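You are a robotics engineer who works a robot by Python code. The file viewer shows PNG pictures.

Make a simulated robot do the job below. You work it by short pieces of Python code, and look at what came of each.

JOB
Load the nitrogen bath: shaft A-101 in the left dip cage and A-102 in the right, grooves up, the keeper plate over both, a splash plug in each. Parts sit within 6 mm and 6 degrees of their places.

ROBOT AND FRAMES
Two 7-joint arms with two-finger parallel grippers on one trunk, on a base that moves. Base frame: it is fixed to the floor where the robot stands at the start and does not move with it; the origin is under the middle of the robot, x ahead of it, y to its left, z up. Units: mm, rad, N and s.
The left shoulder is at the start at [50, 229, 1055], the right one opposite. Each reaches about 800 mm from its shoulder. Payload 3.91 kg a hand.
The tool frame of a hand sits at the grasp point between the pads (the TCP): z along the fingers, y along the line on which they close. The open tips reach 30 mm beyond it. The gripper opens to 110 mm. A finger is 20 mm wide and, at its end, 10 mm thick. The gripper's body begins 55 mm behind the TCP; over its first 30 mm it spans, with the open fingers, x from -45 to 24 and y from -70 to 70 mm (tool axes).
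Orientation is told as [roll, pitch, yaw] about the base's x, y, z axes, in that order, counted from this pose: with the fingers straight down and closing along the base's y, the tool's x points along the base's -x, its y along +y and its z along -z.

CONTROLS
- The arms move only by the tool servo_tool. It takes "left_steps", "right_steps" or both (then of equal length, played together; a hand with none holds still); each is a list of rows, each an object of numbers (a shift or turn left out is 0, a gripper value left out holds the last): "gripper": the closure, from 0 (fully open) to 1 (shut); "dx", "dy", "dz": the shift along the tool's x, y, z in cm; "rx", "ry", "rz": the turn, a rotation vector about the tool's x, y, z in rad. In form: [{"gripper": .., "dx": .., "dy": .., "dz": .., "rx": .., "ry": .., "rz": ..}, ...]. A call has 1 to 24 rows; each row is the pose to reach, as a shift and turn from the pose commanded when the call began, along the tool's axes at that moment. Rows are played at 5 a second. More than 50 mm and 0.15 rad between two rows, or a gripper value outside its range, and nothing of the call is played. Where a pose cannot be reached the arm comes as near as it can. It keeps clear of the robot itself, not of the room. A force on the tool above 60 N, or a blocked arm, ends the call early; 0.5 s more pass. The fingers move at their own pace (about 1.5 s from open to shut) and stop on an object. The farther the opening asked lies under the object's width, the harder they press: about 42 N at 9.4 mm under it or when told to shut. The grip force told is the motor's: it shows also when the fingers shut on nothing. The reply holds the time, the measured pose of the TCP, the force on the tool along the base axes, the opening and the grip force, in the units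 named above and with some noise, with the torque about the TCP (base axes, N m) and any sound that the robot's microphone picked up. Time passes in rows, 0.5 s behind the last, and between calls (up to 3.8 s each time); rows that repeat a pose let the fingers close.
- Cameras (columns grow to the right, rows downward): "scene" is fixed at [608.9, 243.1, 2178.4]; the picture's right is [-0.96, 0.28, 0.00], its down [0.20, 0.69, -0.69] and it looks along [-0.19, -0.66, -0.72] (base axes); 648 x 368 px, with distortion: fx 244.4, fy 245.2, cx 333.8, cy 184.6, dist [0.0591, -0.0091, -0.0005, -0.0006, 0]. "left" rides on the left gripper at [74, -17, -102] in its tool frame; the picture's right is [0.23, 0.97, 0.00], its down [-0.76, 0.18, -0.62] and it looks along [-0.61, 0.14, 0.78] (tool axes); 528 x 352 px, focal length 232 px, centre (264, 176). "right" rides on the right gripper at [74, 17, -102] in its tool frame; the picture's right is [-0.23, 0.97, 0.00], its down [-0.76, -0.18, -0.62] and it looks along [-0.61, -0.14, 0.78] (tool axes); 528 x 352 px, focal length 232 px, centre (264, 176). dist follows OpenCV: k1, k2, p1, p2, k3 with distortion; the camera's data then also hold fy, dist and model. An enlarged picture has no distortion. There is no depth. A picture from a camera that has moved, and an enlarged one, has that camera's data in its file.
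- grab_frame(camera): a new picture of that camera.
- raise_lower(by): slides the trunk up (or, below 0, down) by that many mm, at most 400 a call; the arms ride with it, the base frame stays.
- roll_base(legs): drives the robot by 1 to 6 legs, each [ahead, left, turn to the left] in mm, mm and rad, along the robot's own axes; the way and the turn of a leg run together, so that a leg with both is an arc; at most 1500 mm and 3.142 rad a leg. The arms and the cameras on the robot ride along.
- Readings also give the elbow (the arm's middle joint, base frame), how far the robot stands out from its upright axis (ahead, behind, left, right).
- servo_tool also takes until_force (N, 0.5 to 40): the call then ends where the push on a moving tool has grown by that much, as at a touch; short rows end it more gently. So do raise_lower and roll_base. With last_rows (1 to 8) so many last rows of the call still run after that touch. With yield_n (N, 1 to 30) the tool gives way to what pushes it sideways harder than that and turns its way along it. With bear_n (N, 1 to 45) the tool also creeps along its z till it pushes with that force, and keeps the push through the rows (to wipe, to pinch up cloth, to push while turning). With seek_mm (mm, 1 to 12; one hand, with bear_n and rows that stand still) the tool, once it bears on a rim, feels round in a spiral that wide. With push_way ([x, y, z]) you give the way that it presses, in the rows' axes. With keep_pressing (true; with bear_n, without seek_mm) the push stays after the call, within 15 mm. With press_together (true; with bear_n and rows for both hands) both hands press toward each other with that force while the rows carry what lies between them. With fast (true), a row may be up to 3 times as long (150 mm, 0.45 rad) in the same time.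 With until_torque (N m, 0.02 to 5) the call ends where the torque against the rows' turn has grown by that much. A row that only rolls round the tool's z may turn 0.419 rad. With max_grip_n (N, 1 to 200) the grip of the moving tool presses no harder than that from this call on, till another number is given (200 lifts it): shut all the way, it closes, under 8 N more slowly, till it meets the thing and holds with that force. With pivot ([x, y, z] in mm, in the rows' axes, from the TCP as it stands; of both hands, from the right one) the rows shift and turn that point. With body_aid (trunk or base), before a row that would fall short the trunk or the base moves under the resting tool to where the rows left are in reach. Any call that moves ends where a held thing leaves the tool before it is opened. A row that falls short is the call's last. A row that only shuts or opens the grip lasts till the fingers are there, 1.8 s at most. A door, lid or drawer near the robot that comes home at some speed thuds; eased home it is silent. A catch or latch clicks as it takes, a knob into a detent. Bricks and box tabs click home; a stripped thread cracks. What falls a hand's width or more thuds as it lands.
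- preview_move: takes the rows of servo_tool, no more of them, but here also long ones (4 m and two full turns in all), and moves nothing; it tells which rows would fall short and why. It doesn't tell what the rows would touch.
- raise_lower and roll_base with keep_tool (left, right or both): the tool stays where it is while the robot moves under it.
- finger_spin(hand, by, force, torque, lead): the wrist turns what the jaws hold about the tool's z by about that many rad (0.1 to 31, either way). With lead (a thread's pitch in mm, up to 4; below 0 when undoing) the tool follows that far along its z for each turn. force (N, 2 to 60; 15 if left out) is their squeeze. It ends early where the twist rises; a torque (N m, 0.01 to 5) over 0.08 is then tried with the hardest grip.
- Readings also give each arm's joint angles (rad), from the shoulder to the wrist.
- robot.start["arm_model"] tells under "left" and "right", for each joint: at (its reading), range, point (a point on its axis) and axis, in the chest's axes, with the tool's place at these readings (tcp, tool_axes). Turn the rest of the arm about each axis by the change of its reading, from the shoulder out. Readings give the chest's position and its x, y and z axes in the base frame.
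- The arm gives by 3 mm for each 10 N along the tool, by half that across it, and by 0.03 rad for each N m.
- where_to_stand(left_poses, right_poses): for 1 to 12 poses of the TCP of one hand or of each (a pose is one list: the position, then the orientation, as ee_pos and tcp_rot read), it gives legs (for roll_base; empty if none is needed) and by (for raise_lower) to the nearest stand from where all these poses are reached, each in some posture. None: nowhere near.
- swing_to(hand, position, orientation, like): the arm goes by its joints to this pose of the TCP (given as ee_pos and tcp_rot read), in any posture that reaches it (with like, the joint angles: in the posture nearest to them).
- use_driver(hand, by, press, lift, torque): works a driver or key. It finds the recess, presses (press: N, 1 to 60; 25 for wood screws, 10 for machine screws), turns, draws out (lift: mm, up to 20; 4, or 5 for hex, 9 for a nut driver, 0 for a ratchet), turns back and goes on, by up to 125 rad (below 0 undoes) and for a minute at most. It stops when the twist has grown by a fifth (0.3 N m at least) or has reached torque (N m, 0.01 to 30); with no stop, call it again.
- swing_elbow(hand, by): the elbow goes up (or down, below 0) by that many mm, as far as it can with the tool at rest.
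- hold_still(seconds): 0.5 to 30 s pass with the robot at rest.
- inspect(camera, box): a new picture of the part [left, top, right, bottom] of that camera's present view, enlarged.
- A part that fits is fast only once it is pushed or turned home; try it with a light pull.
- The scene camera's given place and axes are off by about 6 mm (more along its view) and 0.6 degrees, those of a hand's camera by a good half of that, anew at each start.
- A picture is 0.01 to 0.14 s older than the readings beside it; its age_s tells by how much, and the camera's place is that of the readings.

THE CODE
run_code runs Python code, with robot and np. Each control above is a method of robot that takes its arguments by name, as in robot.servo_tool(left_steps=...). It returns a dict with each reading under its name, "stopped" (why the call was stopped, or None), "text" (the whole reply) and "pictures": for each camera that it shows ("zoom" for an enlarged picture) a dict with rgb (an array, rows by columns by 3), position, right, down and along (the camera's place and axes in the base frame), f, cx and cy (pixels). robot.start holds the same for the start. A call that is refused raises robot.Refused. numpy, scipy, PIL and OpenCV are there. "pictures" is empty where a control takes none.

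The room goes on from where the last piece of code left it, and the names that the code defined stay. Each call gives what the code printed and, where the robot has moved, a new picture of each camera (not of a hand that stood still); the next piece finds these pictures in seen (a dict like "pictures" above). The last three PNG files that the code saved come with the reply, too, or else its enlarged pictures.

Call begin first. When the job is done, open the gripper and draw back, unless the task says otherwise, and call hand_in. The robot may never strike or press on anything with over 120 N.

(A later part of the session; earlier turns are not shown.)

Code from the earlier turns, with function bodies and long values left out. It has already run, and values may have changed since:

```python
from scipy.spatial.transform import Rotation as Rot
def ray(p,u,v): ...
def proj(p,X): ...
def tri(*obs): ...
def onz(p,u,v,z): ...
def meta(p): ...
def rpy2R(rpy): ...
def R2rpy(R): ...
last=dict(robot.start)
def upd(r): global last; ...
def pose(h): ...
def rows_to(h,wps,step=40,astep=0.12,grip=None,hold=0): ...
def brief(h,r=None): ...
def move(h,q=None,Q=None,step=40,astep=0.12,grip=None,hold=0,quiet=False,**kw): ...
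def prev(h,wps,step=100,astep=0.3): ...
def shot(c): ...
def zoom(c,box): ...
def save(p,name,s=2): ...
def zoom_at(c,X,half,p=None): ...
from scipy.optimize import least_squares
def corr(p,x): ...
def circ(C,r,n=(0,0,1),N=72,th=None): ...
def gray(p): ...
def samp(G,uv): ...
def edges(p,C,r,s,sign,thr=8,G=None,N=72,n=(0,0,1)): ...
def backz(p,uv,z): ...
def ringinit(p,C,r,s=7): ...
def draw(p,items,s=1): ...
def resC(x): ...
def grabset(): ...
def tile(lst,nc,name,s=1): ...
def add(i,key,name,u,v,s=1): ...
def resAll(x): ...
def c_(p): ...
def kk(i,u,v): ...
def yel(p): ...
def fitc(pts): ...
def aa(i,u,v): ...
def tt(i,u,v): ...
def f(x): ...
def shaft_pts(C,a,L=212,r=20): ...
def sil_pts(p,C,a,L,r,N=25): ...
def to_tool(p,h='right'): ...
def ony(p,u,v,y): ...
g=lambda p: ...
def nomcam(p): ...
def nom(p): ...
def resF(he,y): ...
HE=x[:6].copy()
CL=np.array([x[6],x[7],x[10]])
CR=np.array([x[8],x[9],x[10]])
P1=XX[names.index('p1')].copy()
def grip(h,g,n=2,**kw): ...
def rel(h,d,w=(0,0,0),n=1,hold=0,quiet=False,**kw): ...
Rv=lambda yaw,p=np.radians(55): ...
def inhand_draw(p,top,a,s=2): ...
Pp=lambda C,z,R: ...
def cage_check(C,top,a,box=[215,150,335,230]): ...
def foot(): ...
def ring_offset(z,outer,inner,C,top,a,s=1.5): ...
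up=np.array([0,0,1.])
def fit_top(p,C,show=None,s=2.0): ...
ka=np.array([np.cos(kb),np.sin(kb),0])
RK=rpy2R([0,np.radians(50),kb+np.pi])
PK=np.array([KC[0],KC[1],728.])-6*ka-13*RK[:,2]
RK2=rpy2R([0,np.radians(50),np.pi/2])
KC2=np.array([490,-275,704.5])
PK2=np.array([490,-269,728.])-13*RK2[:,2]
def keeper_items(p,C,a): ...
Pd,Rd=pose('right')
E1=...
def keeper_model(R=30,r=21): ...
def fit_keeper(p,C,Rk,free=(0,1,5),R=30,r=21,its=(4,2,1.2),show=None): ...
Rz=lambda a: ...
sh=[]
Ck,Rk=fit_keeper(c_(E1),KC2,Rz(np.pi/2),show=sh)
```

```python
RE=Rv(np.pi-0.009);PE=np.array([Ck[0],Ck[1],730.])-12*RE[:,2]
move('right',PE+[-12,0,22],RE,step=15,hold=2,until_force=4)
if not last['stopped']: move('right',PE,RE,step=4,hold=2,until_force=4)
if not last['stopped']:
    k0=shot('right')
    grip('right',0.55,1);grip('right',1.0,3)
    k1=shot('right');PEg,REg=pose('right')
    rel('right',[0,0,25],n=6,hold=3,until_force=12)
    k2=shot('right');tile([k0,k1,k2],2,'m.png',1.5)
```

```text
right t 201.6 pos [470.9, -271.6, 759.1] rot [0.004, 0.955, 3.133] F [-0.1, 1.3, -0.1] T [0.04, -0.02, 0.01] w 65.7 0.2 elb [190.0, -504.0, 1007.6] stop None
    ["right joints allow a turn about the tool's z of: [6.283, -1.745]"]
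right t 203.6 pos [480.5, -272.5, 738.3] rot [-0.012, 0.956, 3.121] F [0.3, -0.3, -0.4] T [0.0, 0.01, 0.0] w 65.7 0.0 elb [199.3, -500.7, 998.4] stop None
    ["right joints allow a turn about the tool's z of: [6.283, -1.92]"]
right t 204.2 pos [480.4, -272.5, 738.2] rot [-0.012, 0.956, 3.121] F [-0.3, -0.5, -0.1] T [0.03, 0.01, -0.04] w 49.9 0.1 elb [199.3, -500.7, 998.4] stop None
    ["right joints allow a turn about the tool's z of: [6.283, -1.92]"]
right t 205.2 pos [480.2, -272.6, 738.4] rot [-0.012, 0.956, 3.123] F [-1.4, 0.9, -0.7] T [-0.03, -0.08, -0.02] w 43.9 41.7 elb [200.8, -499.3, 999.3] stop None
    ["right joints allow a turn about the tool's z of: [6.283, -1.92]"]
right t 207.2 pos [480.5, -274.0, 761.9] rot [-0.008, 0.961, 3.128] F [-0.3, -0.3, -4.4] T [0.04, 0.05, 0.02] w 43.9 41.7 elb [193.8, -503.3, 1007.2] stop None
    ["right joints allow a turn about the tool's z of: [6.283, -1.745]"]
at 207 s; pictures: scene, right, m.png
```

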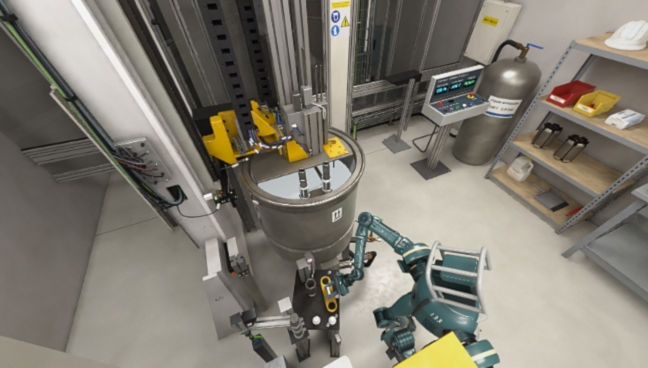

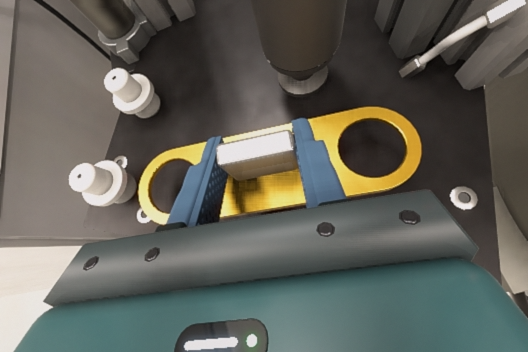

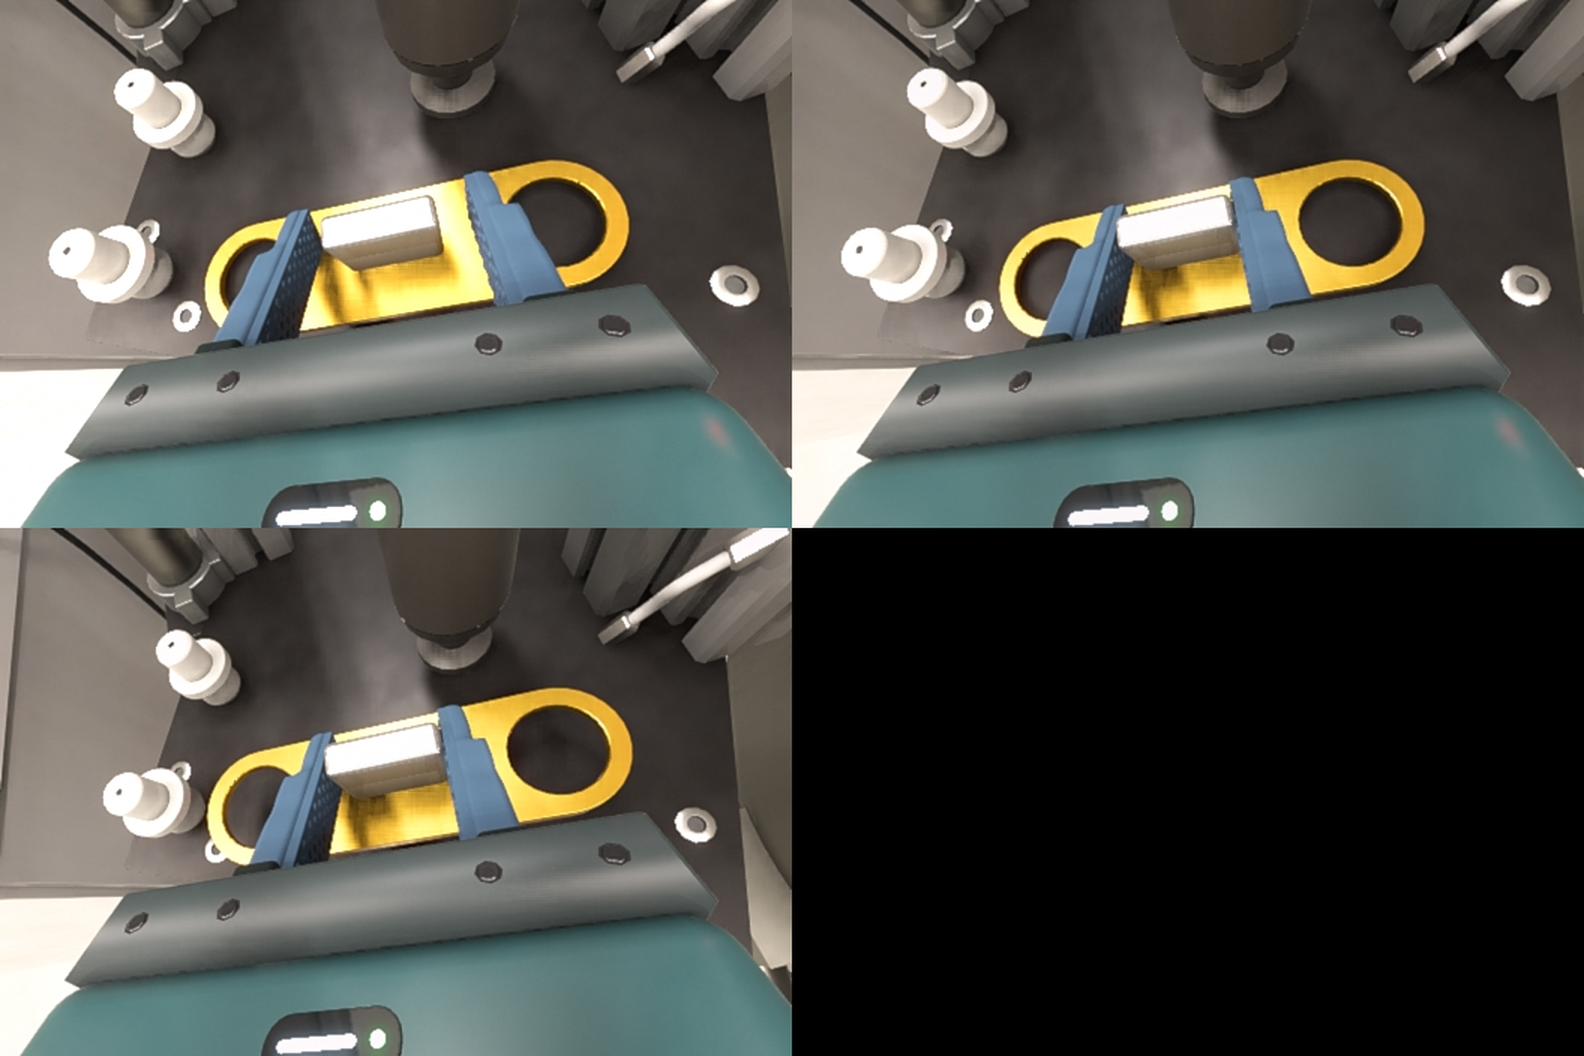

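```python
E2=zoom('right',[125,60,440,270])
q=corr(nom(E2),HE);sh=[]
Ckt0=REg.T@(Ck-PEg);Rkt0=REg.T@Rk
Ckt,Rkt=fit_keeper(q,Ckt0,Rkt0,free=(0,1,2,3,4,5),show=sh,its=(4,2,1.2,1.0));print(Ckt0,Ckt);print(Rkt0,Rkt)
save(draw(E2,sh,2),'m.png',1)
move('right',[440,-290,960],Rv(np.pi),step=25)
move('right',[420,-350,1050],Rv(2.3),step=25,astep=0.09)
r=upd(robot.raise_lower(by=float(last['trunk travel left (down, up)'][1])));brief('right')
```

```text
keeper fit [ 1.58  0.78 -2.66] [  4.75 -15.76  10.55] n 98 med res 0.13851758119167723
[-21.01   0.17  29.02] [-19.43   0.95  26.36]
[[-0.01 -0.58  0.82]
 [-1.   -0.   -0.01]
 [ 0.   -0.82 -0.58]] [[ 0.   -0.57  0.82]
 [-1.    0.01  0.01]
 [-0.01 -0.82 -0.57]]
right t 209.3 pos [440.3, -290.5, 963.4] rot [-0.008, 0.958, 3.136] F [0.8, -0.1, -4.3] T [0.0, 0.03, 0.0] w 43.9 41.4 elb [110.5, -534.4, 1049.0] stop None
    ["right joints allow a turn about the tool's z of: [4.887, -1.047]"]
right t 211.7 pos [421.1, -347.8, 1047.2] rot [0.0, 0.966, 2.301] F [-0.2, -0.3, -4.5] T [0.04, 0.06, 0.02] w 43.9 42.4 elb [178.9, -493.7, 1119.8] stop None
    ["right joints allow a turn about the tool's z of: [4.363, -1.571]"]
right t 215.2 pos [420.1, -348.0, 1302.0] rot [0.002, 0.965, 2.305] F [-0.7, -0.7, -4.6] T [0.02, 0.03, 0.03] w 43.9 42.2 elb [184.0, -497.4, 1372.2] stop None
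at 215 s; pictures: scene, right, left, m.png
```

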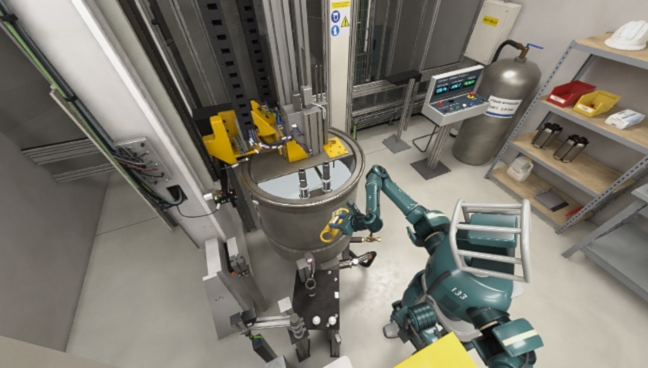

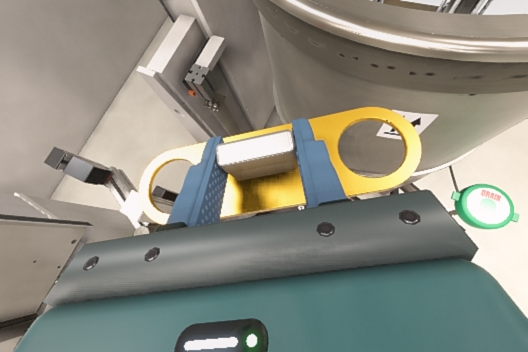

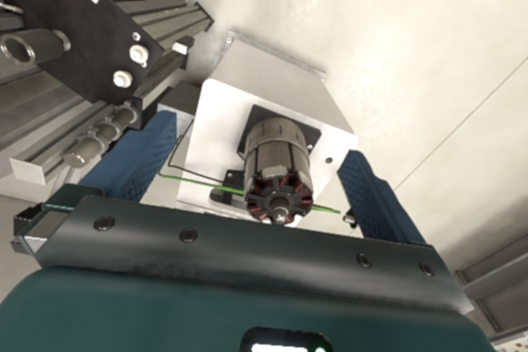

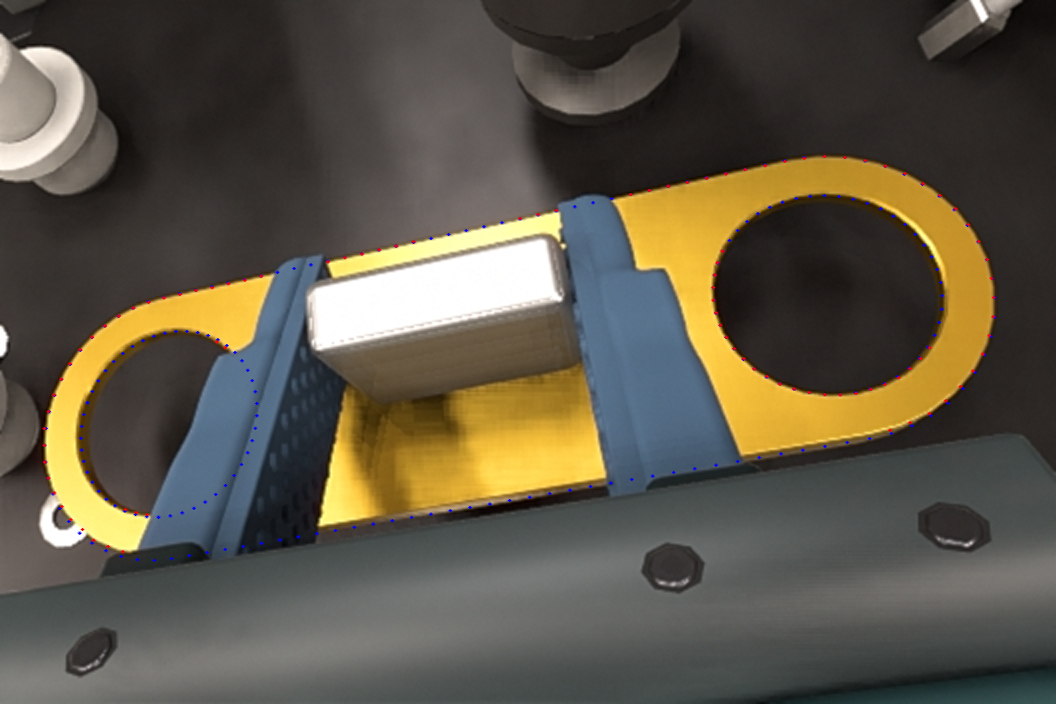

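```python
bb=np.arctan2(CL[1]-CR[1],CL[0]-CR[0]);CM=(CL+CR)/2
RB=Rz(bb)@Rkt.T;print(R2rpy(RB))
PB=lambda z,c=CM:np.array([c[0],c[1],z])-RB@Ckt
prev('right',[([430,-500,1380],RB),(PB(1345),RB),(PB(1190),RB)],step=50)
move('right',[430,-500,1380],RB,step=25,astep=0.09)
move('right',PB(1345),RB,step=25)
move('right',PB(1322),RB,step=8,hold=3,until_force=4)
E3=zoom('right',[125,60,440,270]);save(E3,'m.png',2)
```

```text
[0.02 0.96 1.72]
13 every row is in reach
right t 217.2 pos [428.6, -498.6, 1380.3] rot [0.019, 0.957, 1.719] F [-0.1, -0.1, -3.9] T [0.08, -0.03, 0.01] w 43.9 42.6 elb [153.0, -486.5, 1429.6] stop None
    ["right joints allow a turn about the tool's z of: [4.363, -1.571]"]
right t 220.0 pos [438.1, -717.5, 1375.6] rot [0.013, 0.964, 1.714] F [0.2, 0.8, -4.7] T [0.04, -0.01, 0.03] w 43.9 41.8 elb [141.9, -510.2, 1374.7] stop None
    ["right joints allow a turn about the tool's z of: [5.061, -1.047]"]
right t 221.7 pos [435.5, -718.1, 1353.1] rot [0.013, 0.963, 1.714] F [-0.2, 0.2, -4.3] T [0.04, 0.01, -0.01] w 43.9 41.8 elb [137.3, -518.1, 1363.4] stop None
    ["right joints allow a turn about the tool's z of: [5.061, -1.047]"]
at 222 s; pictures: scene, right, m.png
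```

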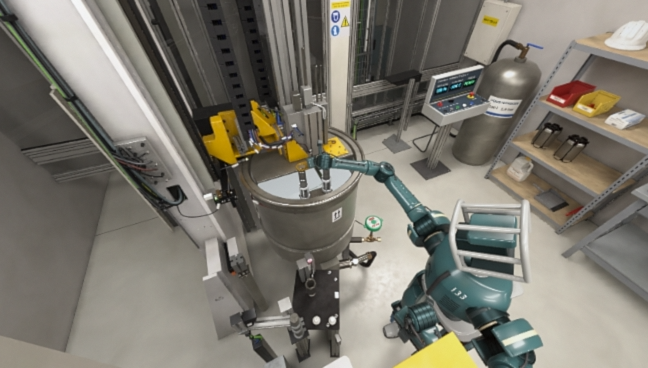

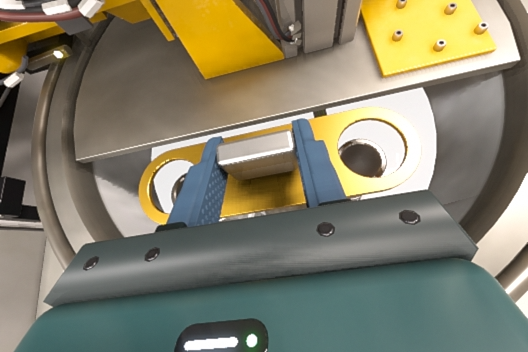

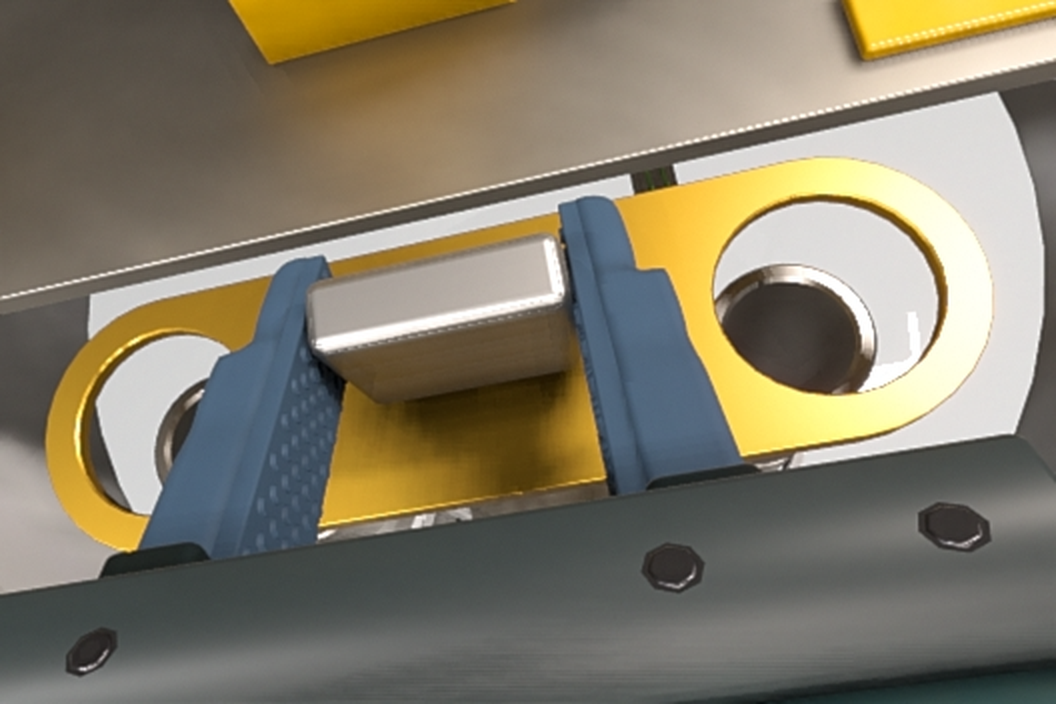

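```python
def tool_from_pic(z):
    p=c_(z);Rc=np.stack([p['right'],p['down'],p['along']],1);q=corr(nom(z),HE);Rn=np.stack([q['right'],q['down'],q['along']],1)
    Rt=Rc@Rn.T;return p['position']-Rt@q['position'],Rt
def keeper_view(zt=1294.5,rr=19):
    ims=[];zs=[]
    for box in ([130,140,235,210],[320,110,425,180]):
        z=zoom('right',box);p=c_(z);Pt,Rt=tool_from_pic(z);it=[];H=[]
        for sg in (1,-1):
            h=Pt+Rt@(Ckt+sg*70*Rkt[:,0]);H.append(h)
            it+=[(proj(p,circ(h,21,Rt@Rkt[:,2],48)),(0,0,255)),(proj(p,circ([h[0],h[1],zt],rr,N=48)),(255,0,0))]
        ims.append(draw(z,it,1.5));zs.append(p)
    print('holes',H,'normal',(Rt@Rkt[:,2])*100)
    tile(ims,2,'m.png');return zs,H
rel('right',[0,0,-10],n=4,hold=3,until_force=3)
zs,H=keeper_view()
```

```text
right t 223.3 pos [436.1, -716.1, 1343.6] rot [0.013, 0.963, 1.714] F [-0.5, 0.3, -3.8] T [0.01, 0.01, 0.0] w 43.9 41.5 elb [134.8, -518.2, 1360.7] stop None
    ["right joints allow a turn about the tool's z of: [5.061, -1.047]"]
holes [array([ 503.62, -719.03, 1313.75]), array([ 365.03, -738.84, 1313.53])] normal [ -0.23   0.48 100.  ]
at 223 s; pictures: scene, right, m.png
```

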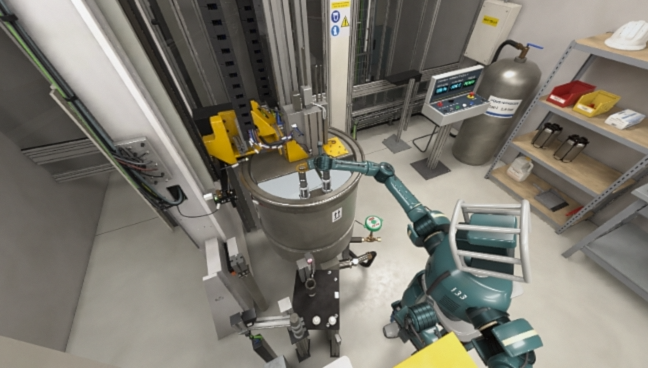

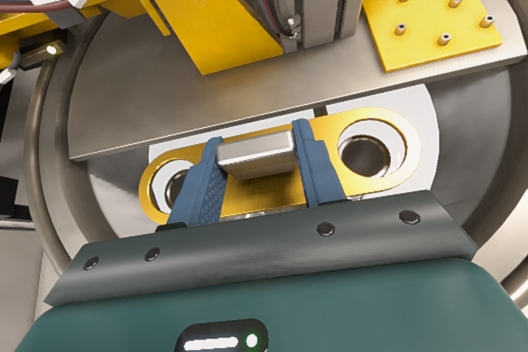

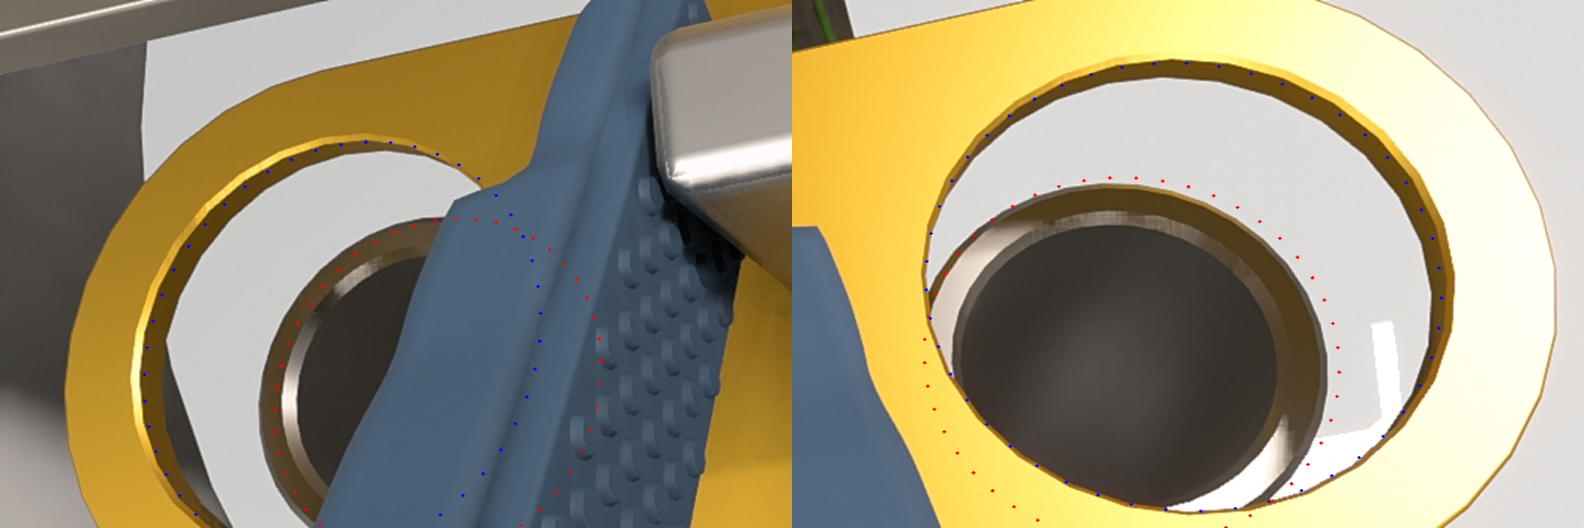

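```python
rel('right',[1.5,0.6,-5],n=2,hold=3,until_force=3)
zs,H=keeper_view()
```

```text
right t 224.5 pos [437.1, -716.2, 1338.5] rot [0.013, 0.963, 1.714] F [-0.4, -0.5, -4.6] T [0.03, -0.01, -0.02] w 43.9 42.0 elb [131.4, -517.6, 1357.8] stop None
    ["right joints allow a turn about the tool's z of: [5.061, -1.047]"]
holes [array([ 506.35, -716.96, 1308.22]), array([ 367.78, -736.89, 1308.25])] normal [ -0.03   0.35 100.  ]
at 225 s; pictures: scene, right, m.png
```

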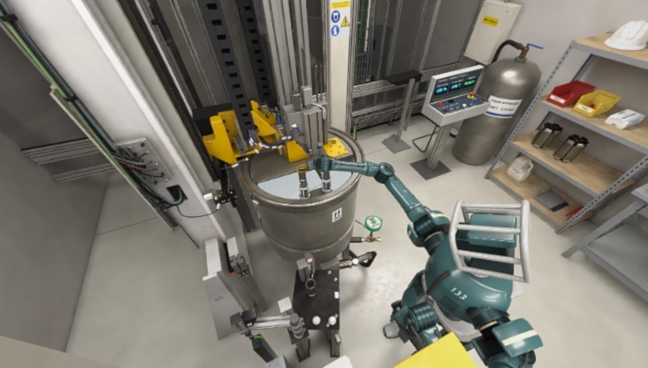

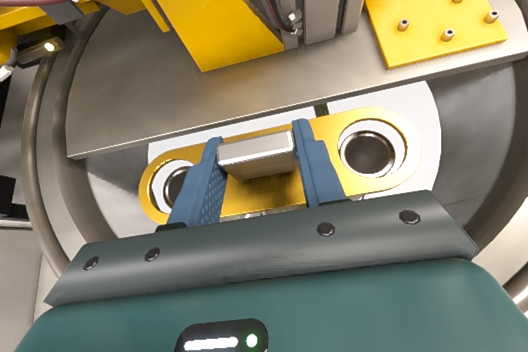

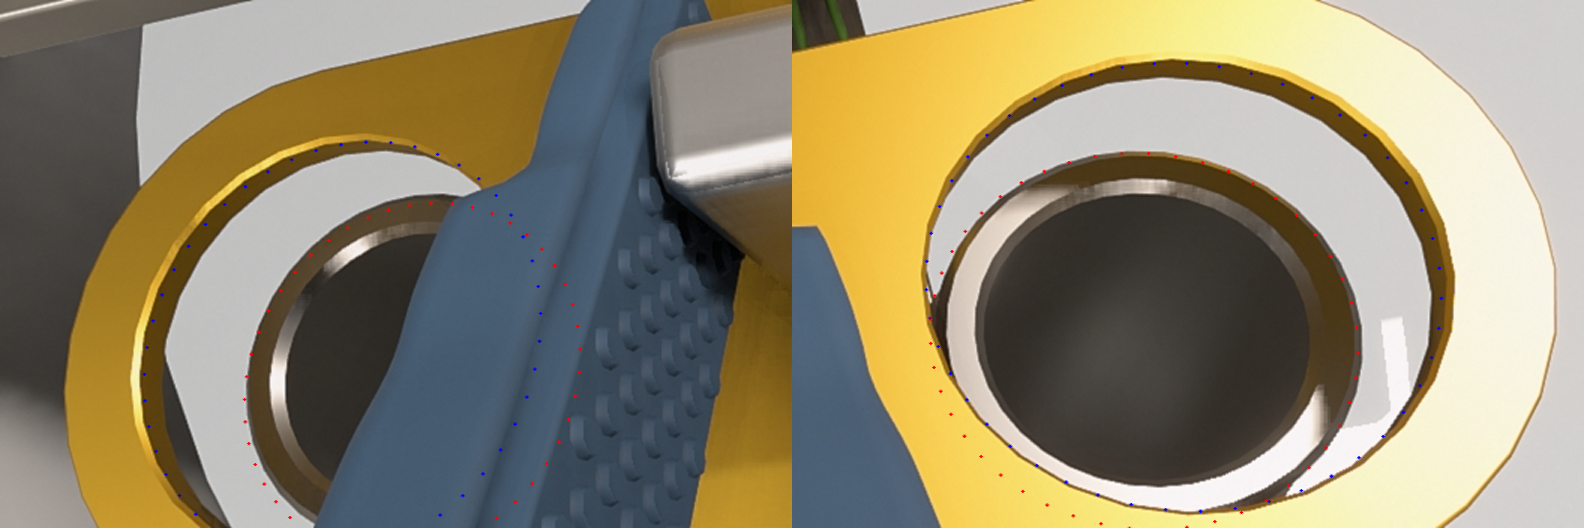

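```python
rel('right',[-0.3,-0.3,-35],n=20,hold=2,until_force=4)
zs,H=keeper_view()
```

```text
right t 227.0 pos [436.8, -715.5, 1325.7] rot [0.025, 0.961, 1.722] F [-1.2, -1.7, -4.4] T [0.03, 0.03, 0.01] w 43.9 41.8 elb [133.8, -521.9, 1351.1] stop stopped in row 10 (right hand): the force on the tool changed by as much as was asked; the commanded pose now lies on the row's line, as far along as the tool got
    ["right joints allow a turn about the tool's z of: [5.061, -1.047]", "stopped in row 10 (right hand): the force on the tool changed by as much as was asked; the commanded pose now lies on the row's line, as far along as the tool got"]
holes [array([ 505.21, -716.82, 1293.29]), array([ 366.63, -736.63, 1294.11])] normal [  0.57   0.14 100.  ]
at 227 s; pictures: scene, right, m.png
```

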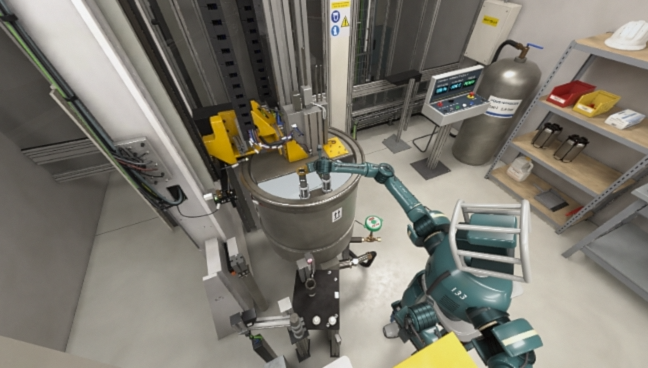

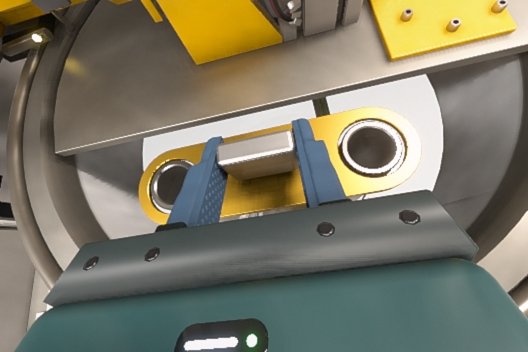

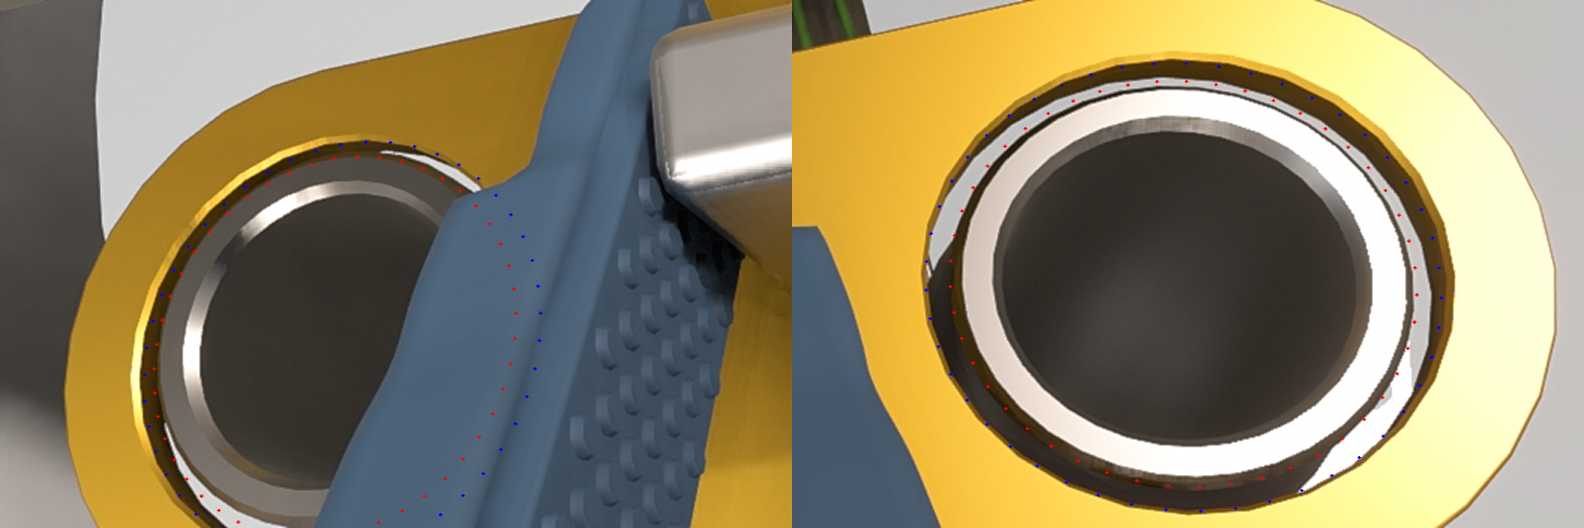

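```python
r=upd(robot.hold_still(seconds=1.0));brief('right')
rel('right',[0,0,-16],n=16,hold=3,until_force=6)
zs,H=keeper_view()
```

```text
right t 228.0 pos [436.8, -715.4, 1325.8] rot [0.024, 0.962, 1.722] F [-1.6, -0.7, -4.3] T [0.03, 0.04, 0.01] w 43.9 41.8 elb [133.8, -521.9, 1351.1] stop None
right t 232.0 pos [437.1, -717.2, 1310.1] rot [0.027, 0.96, 1.724] F [-0.6, -2.0, -4.0] T [0.0, 0.05, 0.03] w 43.9 42.1 elb [129.6, -521.3, 1344.8] stop None
    ["right joints allow a turn about the tool's z of: [4.887, -1.047]"]
holes [array([ 504.77, -717.67, 1279.21]), array([ 366.22, -737.74, 1280.33])] normal [  0.79   0.15 100.  ]
at 232 s; pictures: scene, right, m.png
```

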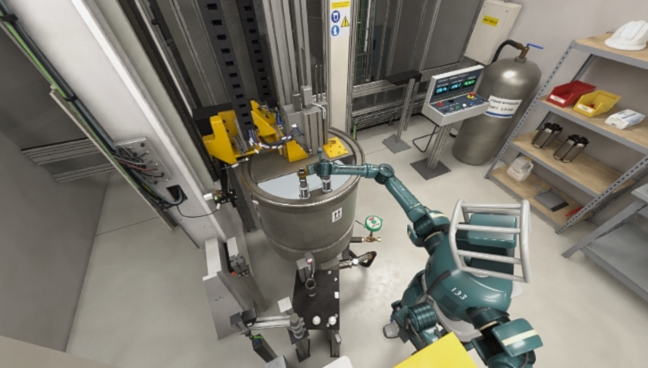

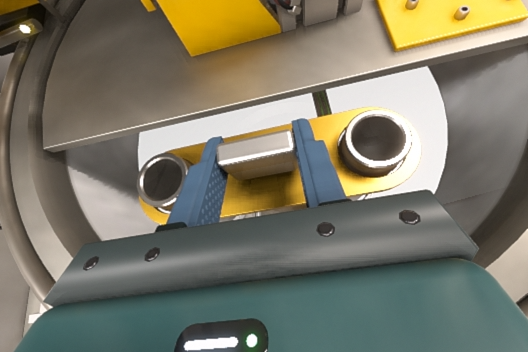

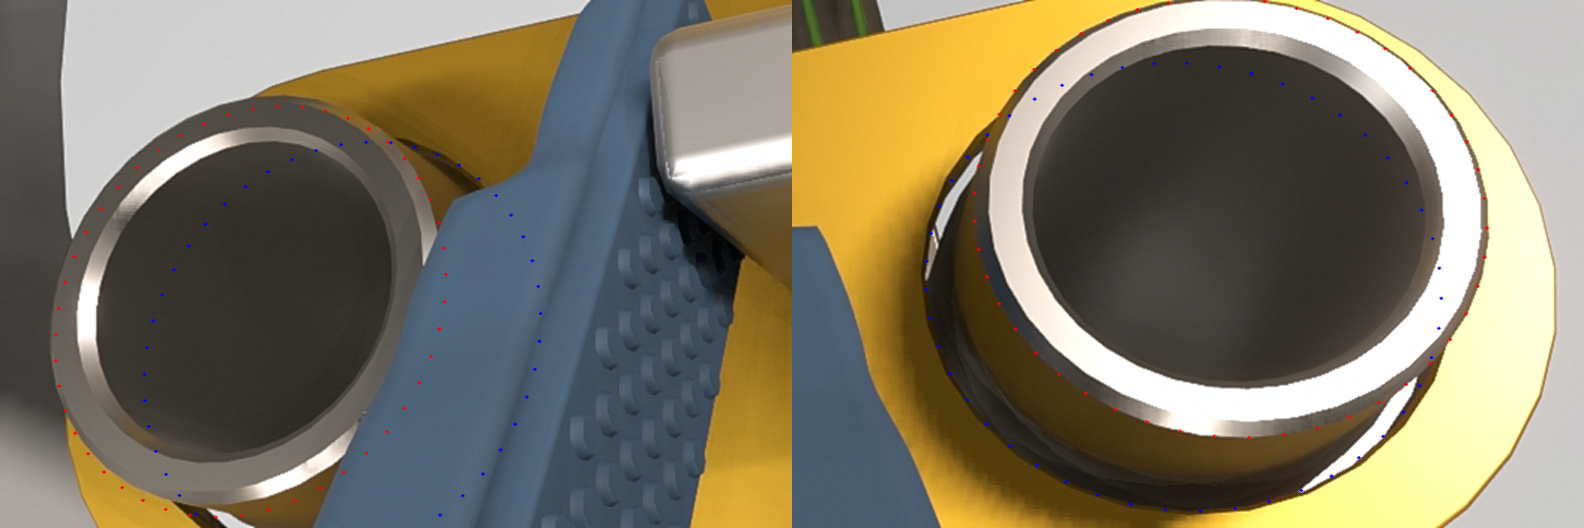

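```python
rel('right',[0,-0.6,-38],n=13,hold=3,until_force=6)
if not last['stopped']: rel('right',[0,0,-36],n=12,hold=3,until_force=6)
Pt,Rt=tool_from_pic(shot('right'));print(Pt+Rt@Ckt)
zs_=zoom('scene',[283,155,343,210])
```

```text
right t 235.4 pos [438.0, -716.7, 1271.7] rot [0.027, 0.96, 1.724] F [-0.9, -0.6, -4.4] T [0.02, 0.08, 0.01] w 43.9 42.1 elb [125.9, -527.1, 1330.2] stop None
    ["right joints allow a turn about the tool's z of: [4.887, -1.222]"]
right t 238.6 pos [438.2, -717.6, 1235.8] rot [0.03, 0.961, 1.723] F [-1.8, -0.3, -3.7] T [0.02, 0.06, -0.01] w 43.9 41.6 elb [121.9, -529.8, 1321.2] stop None
    ["right joints allow a turn about the tool's z of: [4.712, -1.222]"]
[ 435.23 -726.97 1205.01]
at 239 s; pictures: scene, right, 307_zoom.png
```

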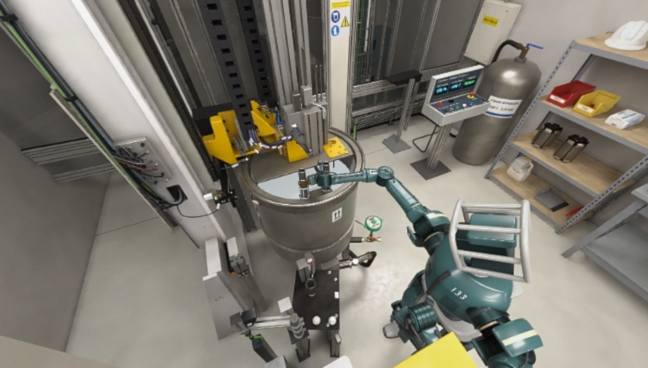

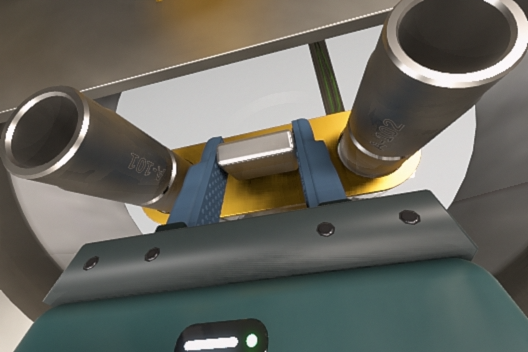

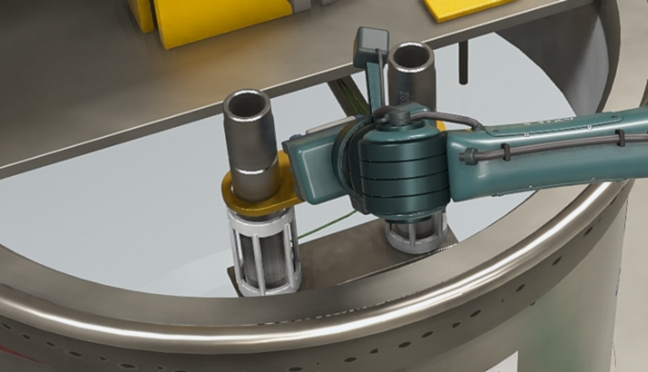

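```python
rel('right',[0,0,-22],n=16,until_force=6)
r=upd(robot.hold_still(seconds=0.8));brief('right')
Pt,Rt=tool_from_pic(shot('right'));print(Pt+Rt@Ckt,Rt@Rkt[:,2]*100)
zs_=zoom('scene',[288,165,333,205])
```

```text
right t 241.8 pos [437.2, -717.5, 1223.2] rot [-0.002, 0.958, 1.702] F [-0.8, -0.9, -3.1] T [0.05, -0.24, 0.0] w 43.9 41.7 elb [118.3, -531.5, 1316.0] stop stopped in row 13 (right hand): the force on the tool changed by as much as was asked; the commanded pose now lies on the row's line, as far along as the tool got
    ["right joints allow a turn about the tool's z of: [4.712, -1.222]", "stopped in row 13 (right hand): the force on the tool changed by as much as was asked; the commanded pose now lies on the row's line, as far along as the tool got"]
right t 242.6 pos [437.3, -717.6, 1223.4] rot [0.002, 0.957, 1.704] F [-0.7, 0.8, -4.1] T [0.07, -0.17, 0.01] w 43.9 42.3 elb [118.3, -531.5, 1316.0] stop None
[ 436.48 -728.65 1191.8 ] [ -0.7   -0.43 100.  ]
at 243 s; pictures: scene, right, 312_zoom.png
```

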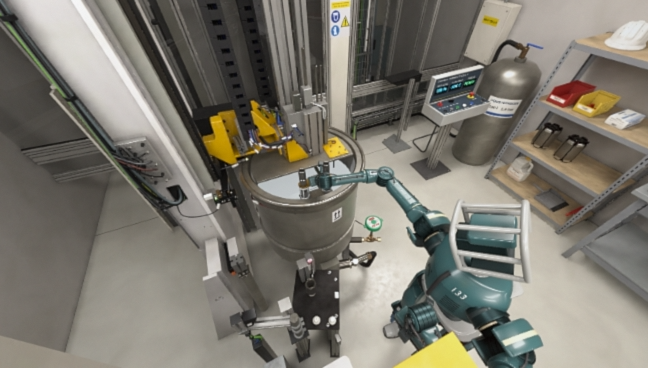

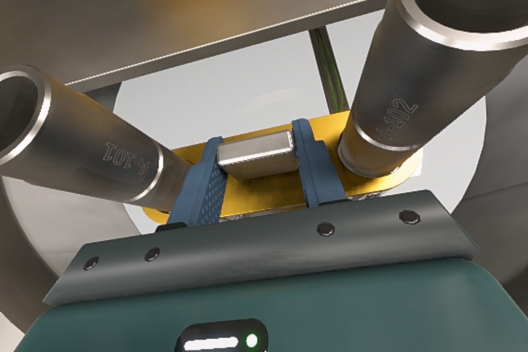

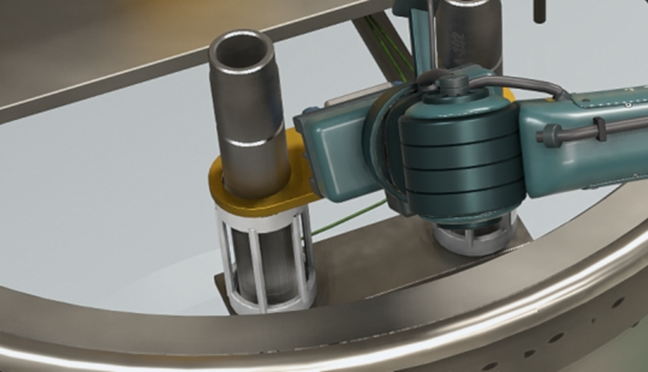

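```python
rel('right',[0,0,-2],n=2,hold=4)
Pt,Rt=tool_from_pic(shot('right'));print(Pt+Rt@Ckt,Rt@Rkt[:,2]*100)
```

```text
right t 243.9 pos [437.0, -717.2, 1222.9] rot [-0.006, 0.964, 1.698] F [-2.1, -2.3, 1.5] T [0.15, -0.35, 0.0] w 43.9 41.4 elb [118.3, -531.5, 1316.0] stop None
    ["right joints allow a turn about the tool's z of: [4.712, -1.222]"]
[ 436.36 -727.46 1191.48] [-1.22  0.31 99.99]
at 244 s; pictures: scene
```

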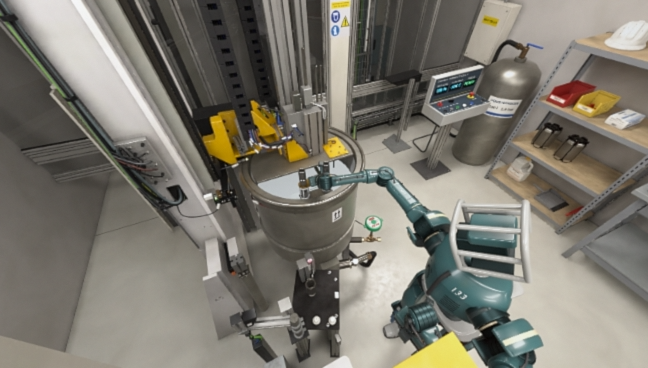

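```python
rel('right',[0,0,0.7],n=1,hold=1,quiet=True)
grip('right',0.53,3)
tz=RB[:,2].copy();tz[2]=0;tz/=np.linalg.norm(tz)
rel('right',-tz*25+[0,0,22],n=5,until_force=6)
rel('right',-tz*50+[0,0,45],n=4,hold=2)
Ka=zoom('right',[90,20,450,260]);Kb=zoom('scene',[288,165,343,205])
tile([Ka,Kb],2,'m.png',1.5)
```

```text
right t 246.2 pos [436.9, -717.5, 1223.4] rot [-0.007, 0.958, 1.695] F [0.4, -0.8, 0.2] T [0.03, -0.03, 0.0] w 51.9 0.1 elb [115.5, -528.0, 1315.8] stop None
    ["right joints allow a turn about the tool's z of: [4.712, -1.222]"]
right t 248.2 pos [434.7, -692.2, 1243.1] rot [0.01, 0.964, 1.71] F [-0.2, -0.3, -0.1] T [-0.01, -0.02, -0.01] w 51.9 0.0 elb [115.5, -527.9, 1317.3] stop None
    ["right joints allow a turn about the tool's z of: [4.712, -1.222]"]
right t 249.5 pos [427.5, -642.1, 1288.0] rot [0.01, 0.964, 1.71] F [-0.4, -1.0, -0.6] T [0.0, 0.0, 0.0] w 51.9 0.1 elb [118.1, -529.6, 1331.3] stop None
    ["right joints allow a turn about the tool's z of: [4.712, -1.396]"]
at 249 s; pictures: scene, right, m.png
```

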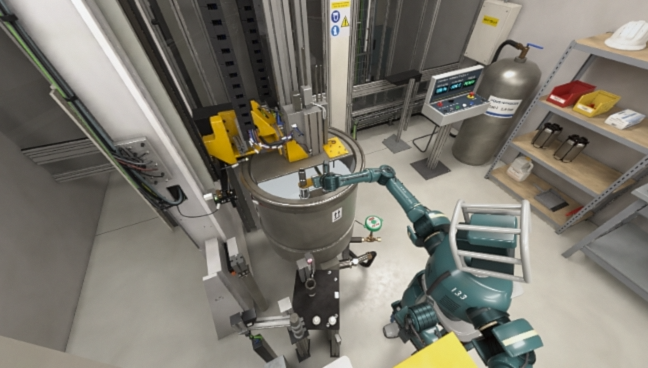

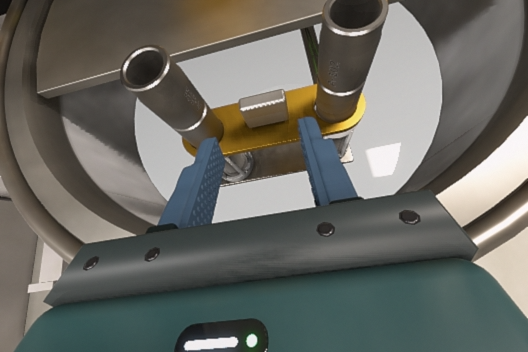

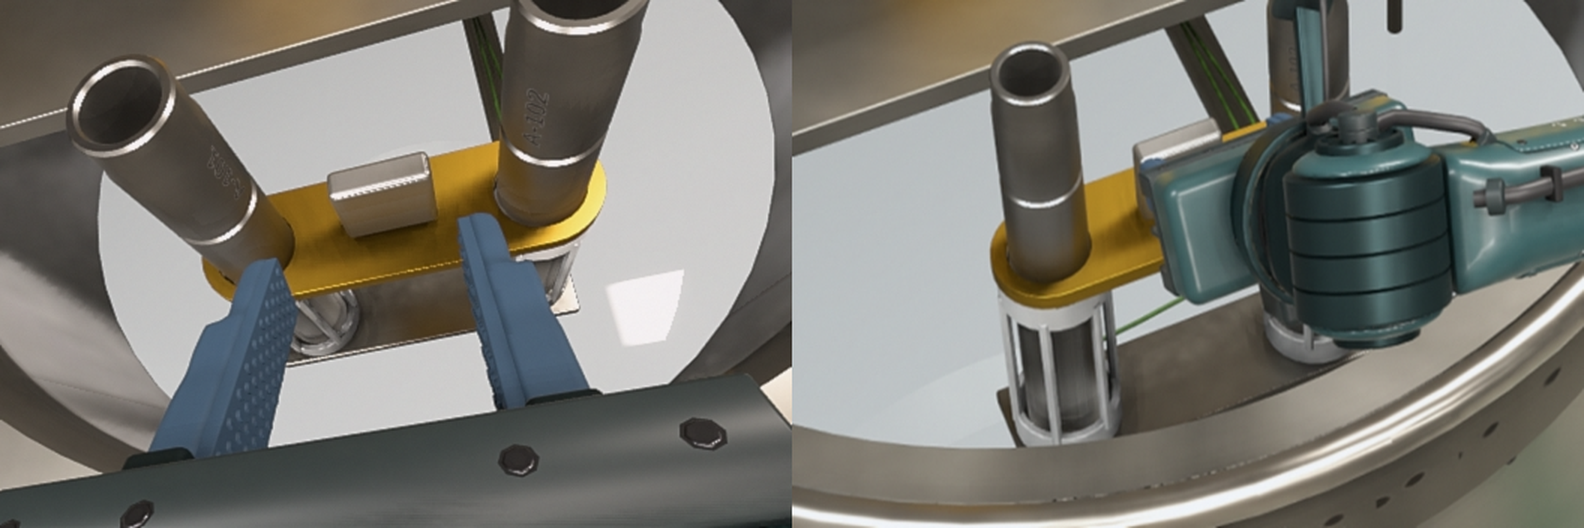

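```python
move('right',[410,-520,1350],Rv(1.9))
move('right',[430,-330,1260],Rv(2.8))
r=upd(robot.raise_lower(by=-260));brief('right')
RPl=Rv(np.pi)
def plug_pose(P,R): return np.array([P[0],P[1],741.])-18*R[:,2]
prev('right',[([440,-170,850],RPl),(plug_pose(P1,RPl),RPl)])
move('right',[440,-170,850],RPl,grip=0.55)
move('right',plug_pose(P1,RPl)+[-25,0,35],RPl,step=20,hold=3)
def plug_items(p,top,n=up):
    return [(proj(p,circ(top-n*d,r_,n,36)),col) for d,r_,col in [(0,2,(0,255,0)),(1,11,(255,0,0)),(20,19,(0,0,255)),(45,13,(0,255,0))]]
z=c_(zoom_at('right',P1-[0,0,20],60));save(draw(z,plug_items(z,P1),2),'m.png',1)
```

```text
right t 250.8 pos [412.7, -518.6, 1347.8] rot [0.006, 0.959, 1.902] F [0.1, -0.4, -0.3] T [0.02, 0.0, 0.03] w 51.9 0.0 elb [123.6, -523.4, 1351.3] stop None
    ["right joints allow a turn about the tool's z of: [4.712, -1.396]"]
right t 253.7 pos [428.3, -333.0, 1263.2] rot [0.001, 0.96, 2.803] F [-0.4, -0.7, -0.4] T [0.02, -0.03, 0.01] w 51.9 0.0 elb [118.5, -528.5, 1331.2] stop None
    ["right joints allow a turn about the tool's z of: [4.712, -1.222]"]
right t 257.4 pos [427.6, -333.2, 1004.8] rot [0.002, 0.96, 2.803] F [-0.1, 0.4, -0.2] T [-0.01, 0.01, -0.02] w 51.9 0.1 elb [113.9, -527.2, 1071.9] stop None
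5 every row is in reach
right t 259.1 pos [441.1, -169.6, 849.8] rot [0.005, 0.958, -3.142] F [-0.8, 0.4, -0.3] T [0.01, -0.01, -0.01] w 50.1 0.0 elb [263.8, -446.2, 1070.5] stop None
    ["right joints allow a turn about the tool's z of: [5.934, -2.094]"]
right t 260.5 pos [467.5, -135.3, 786.4] rot [-0.013, 0.96, 3.137] F [0.1, 0.5, -0.3] T [-0.01, -0.04, -0.01] w 50.1 0.1 elb [305.2, -403.5, 1033.0] stop None
    ["right joints allow a turn about the tool's z of: [5.76, -2.269]"]
at 261 s; pictures: scene, right, left, m.png
```

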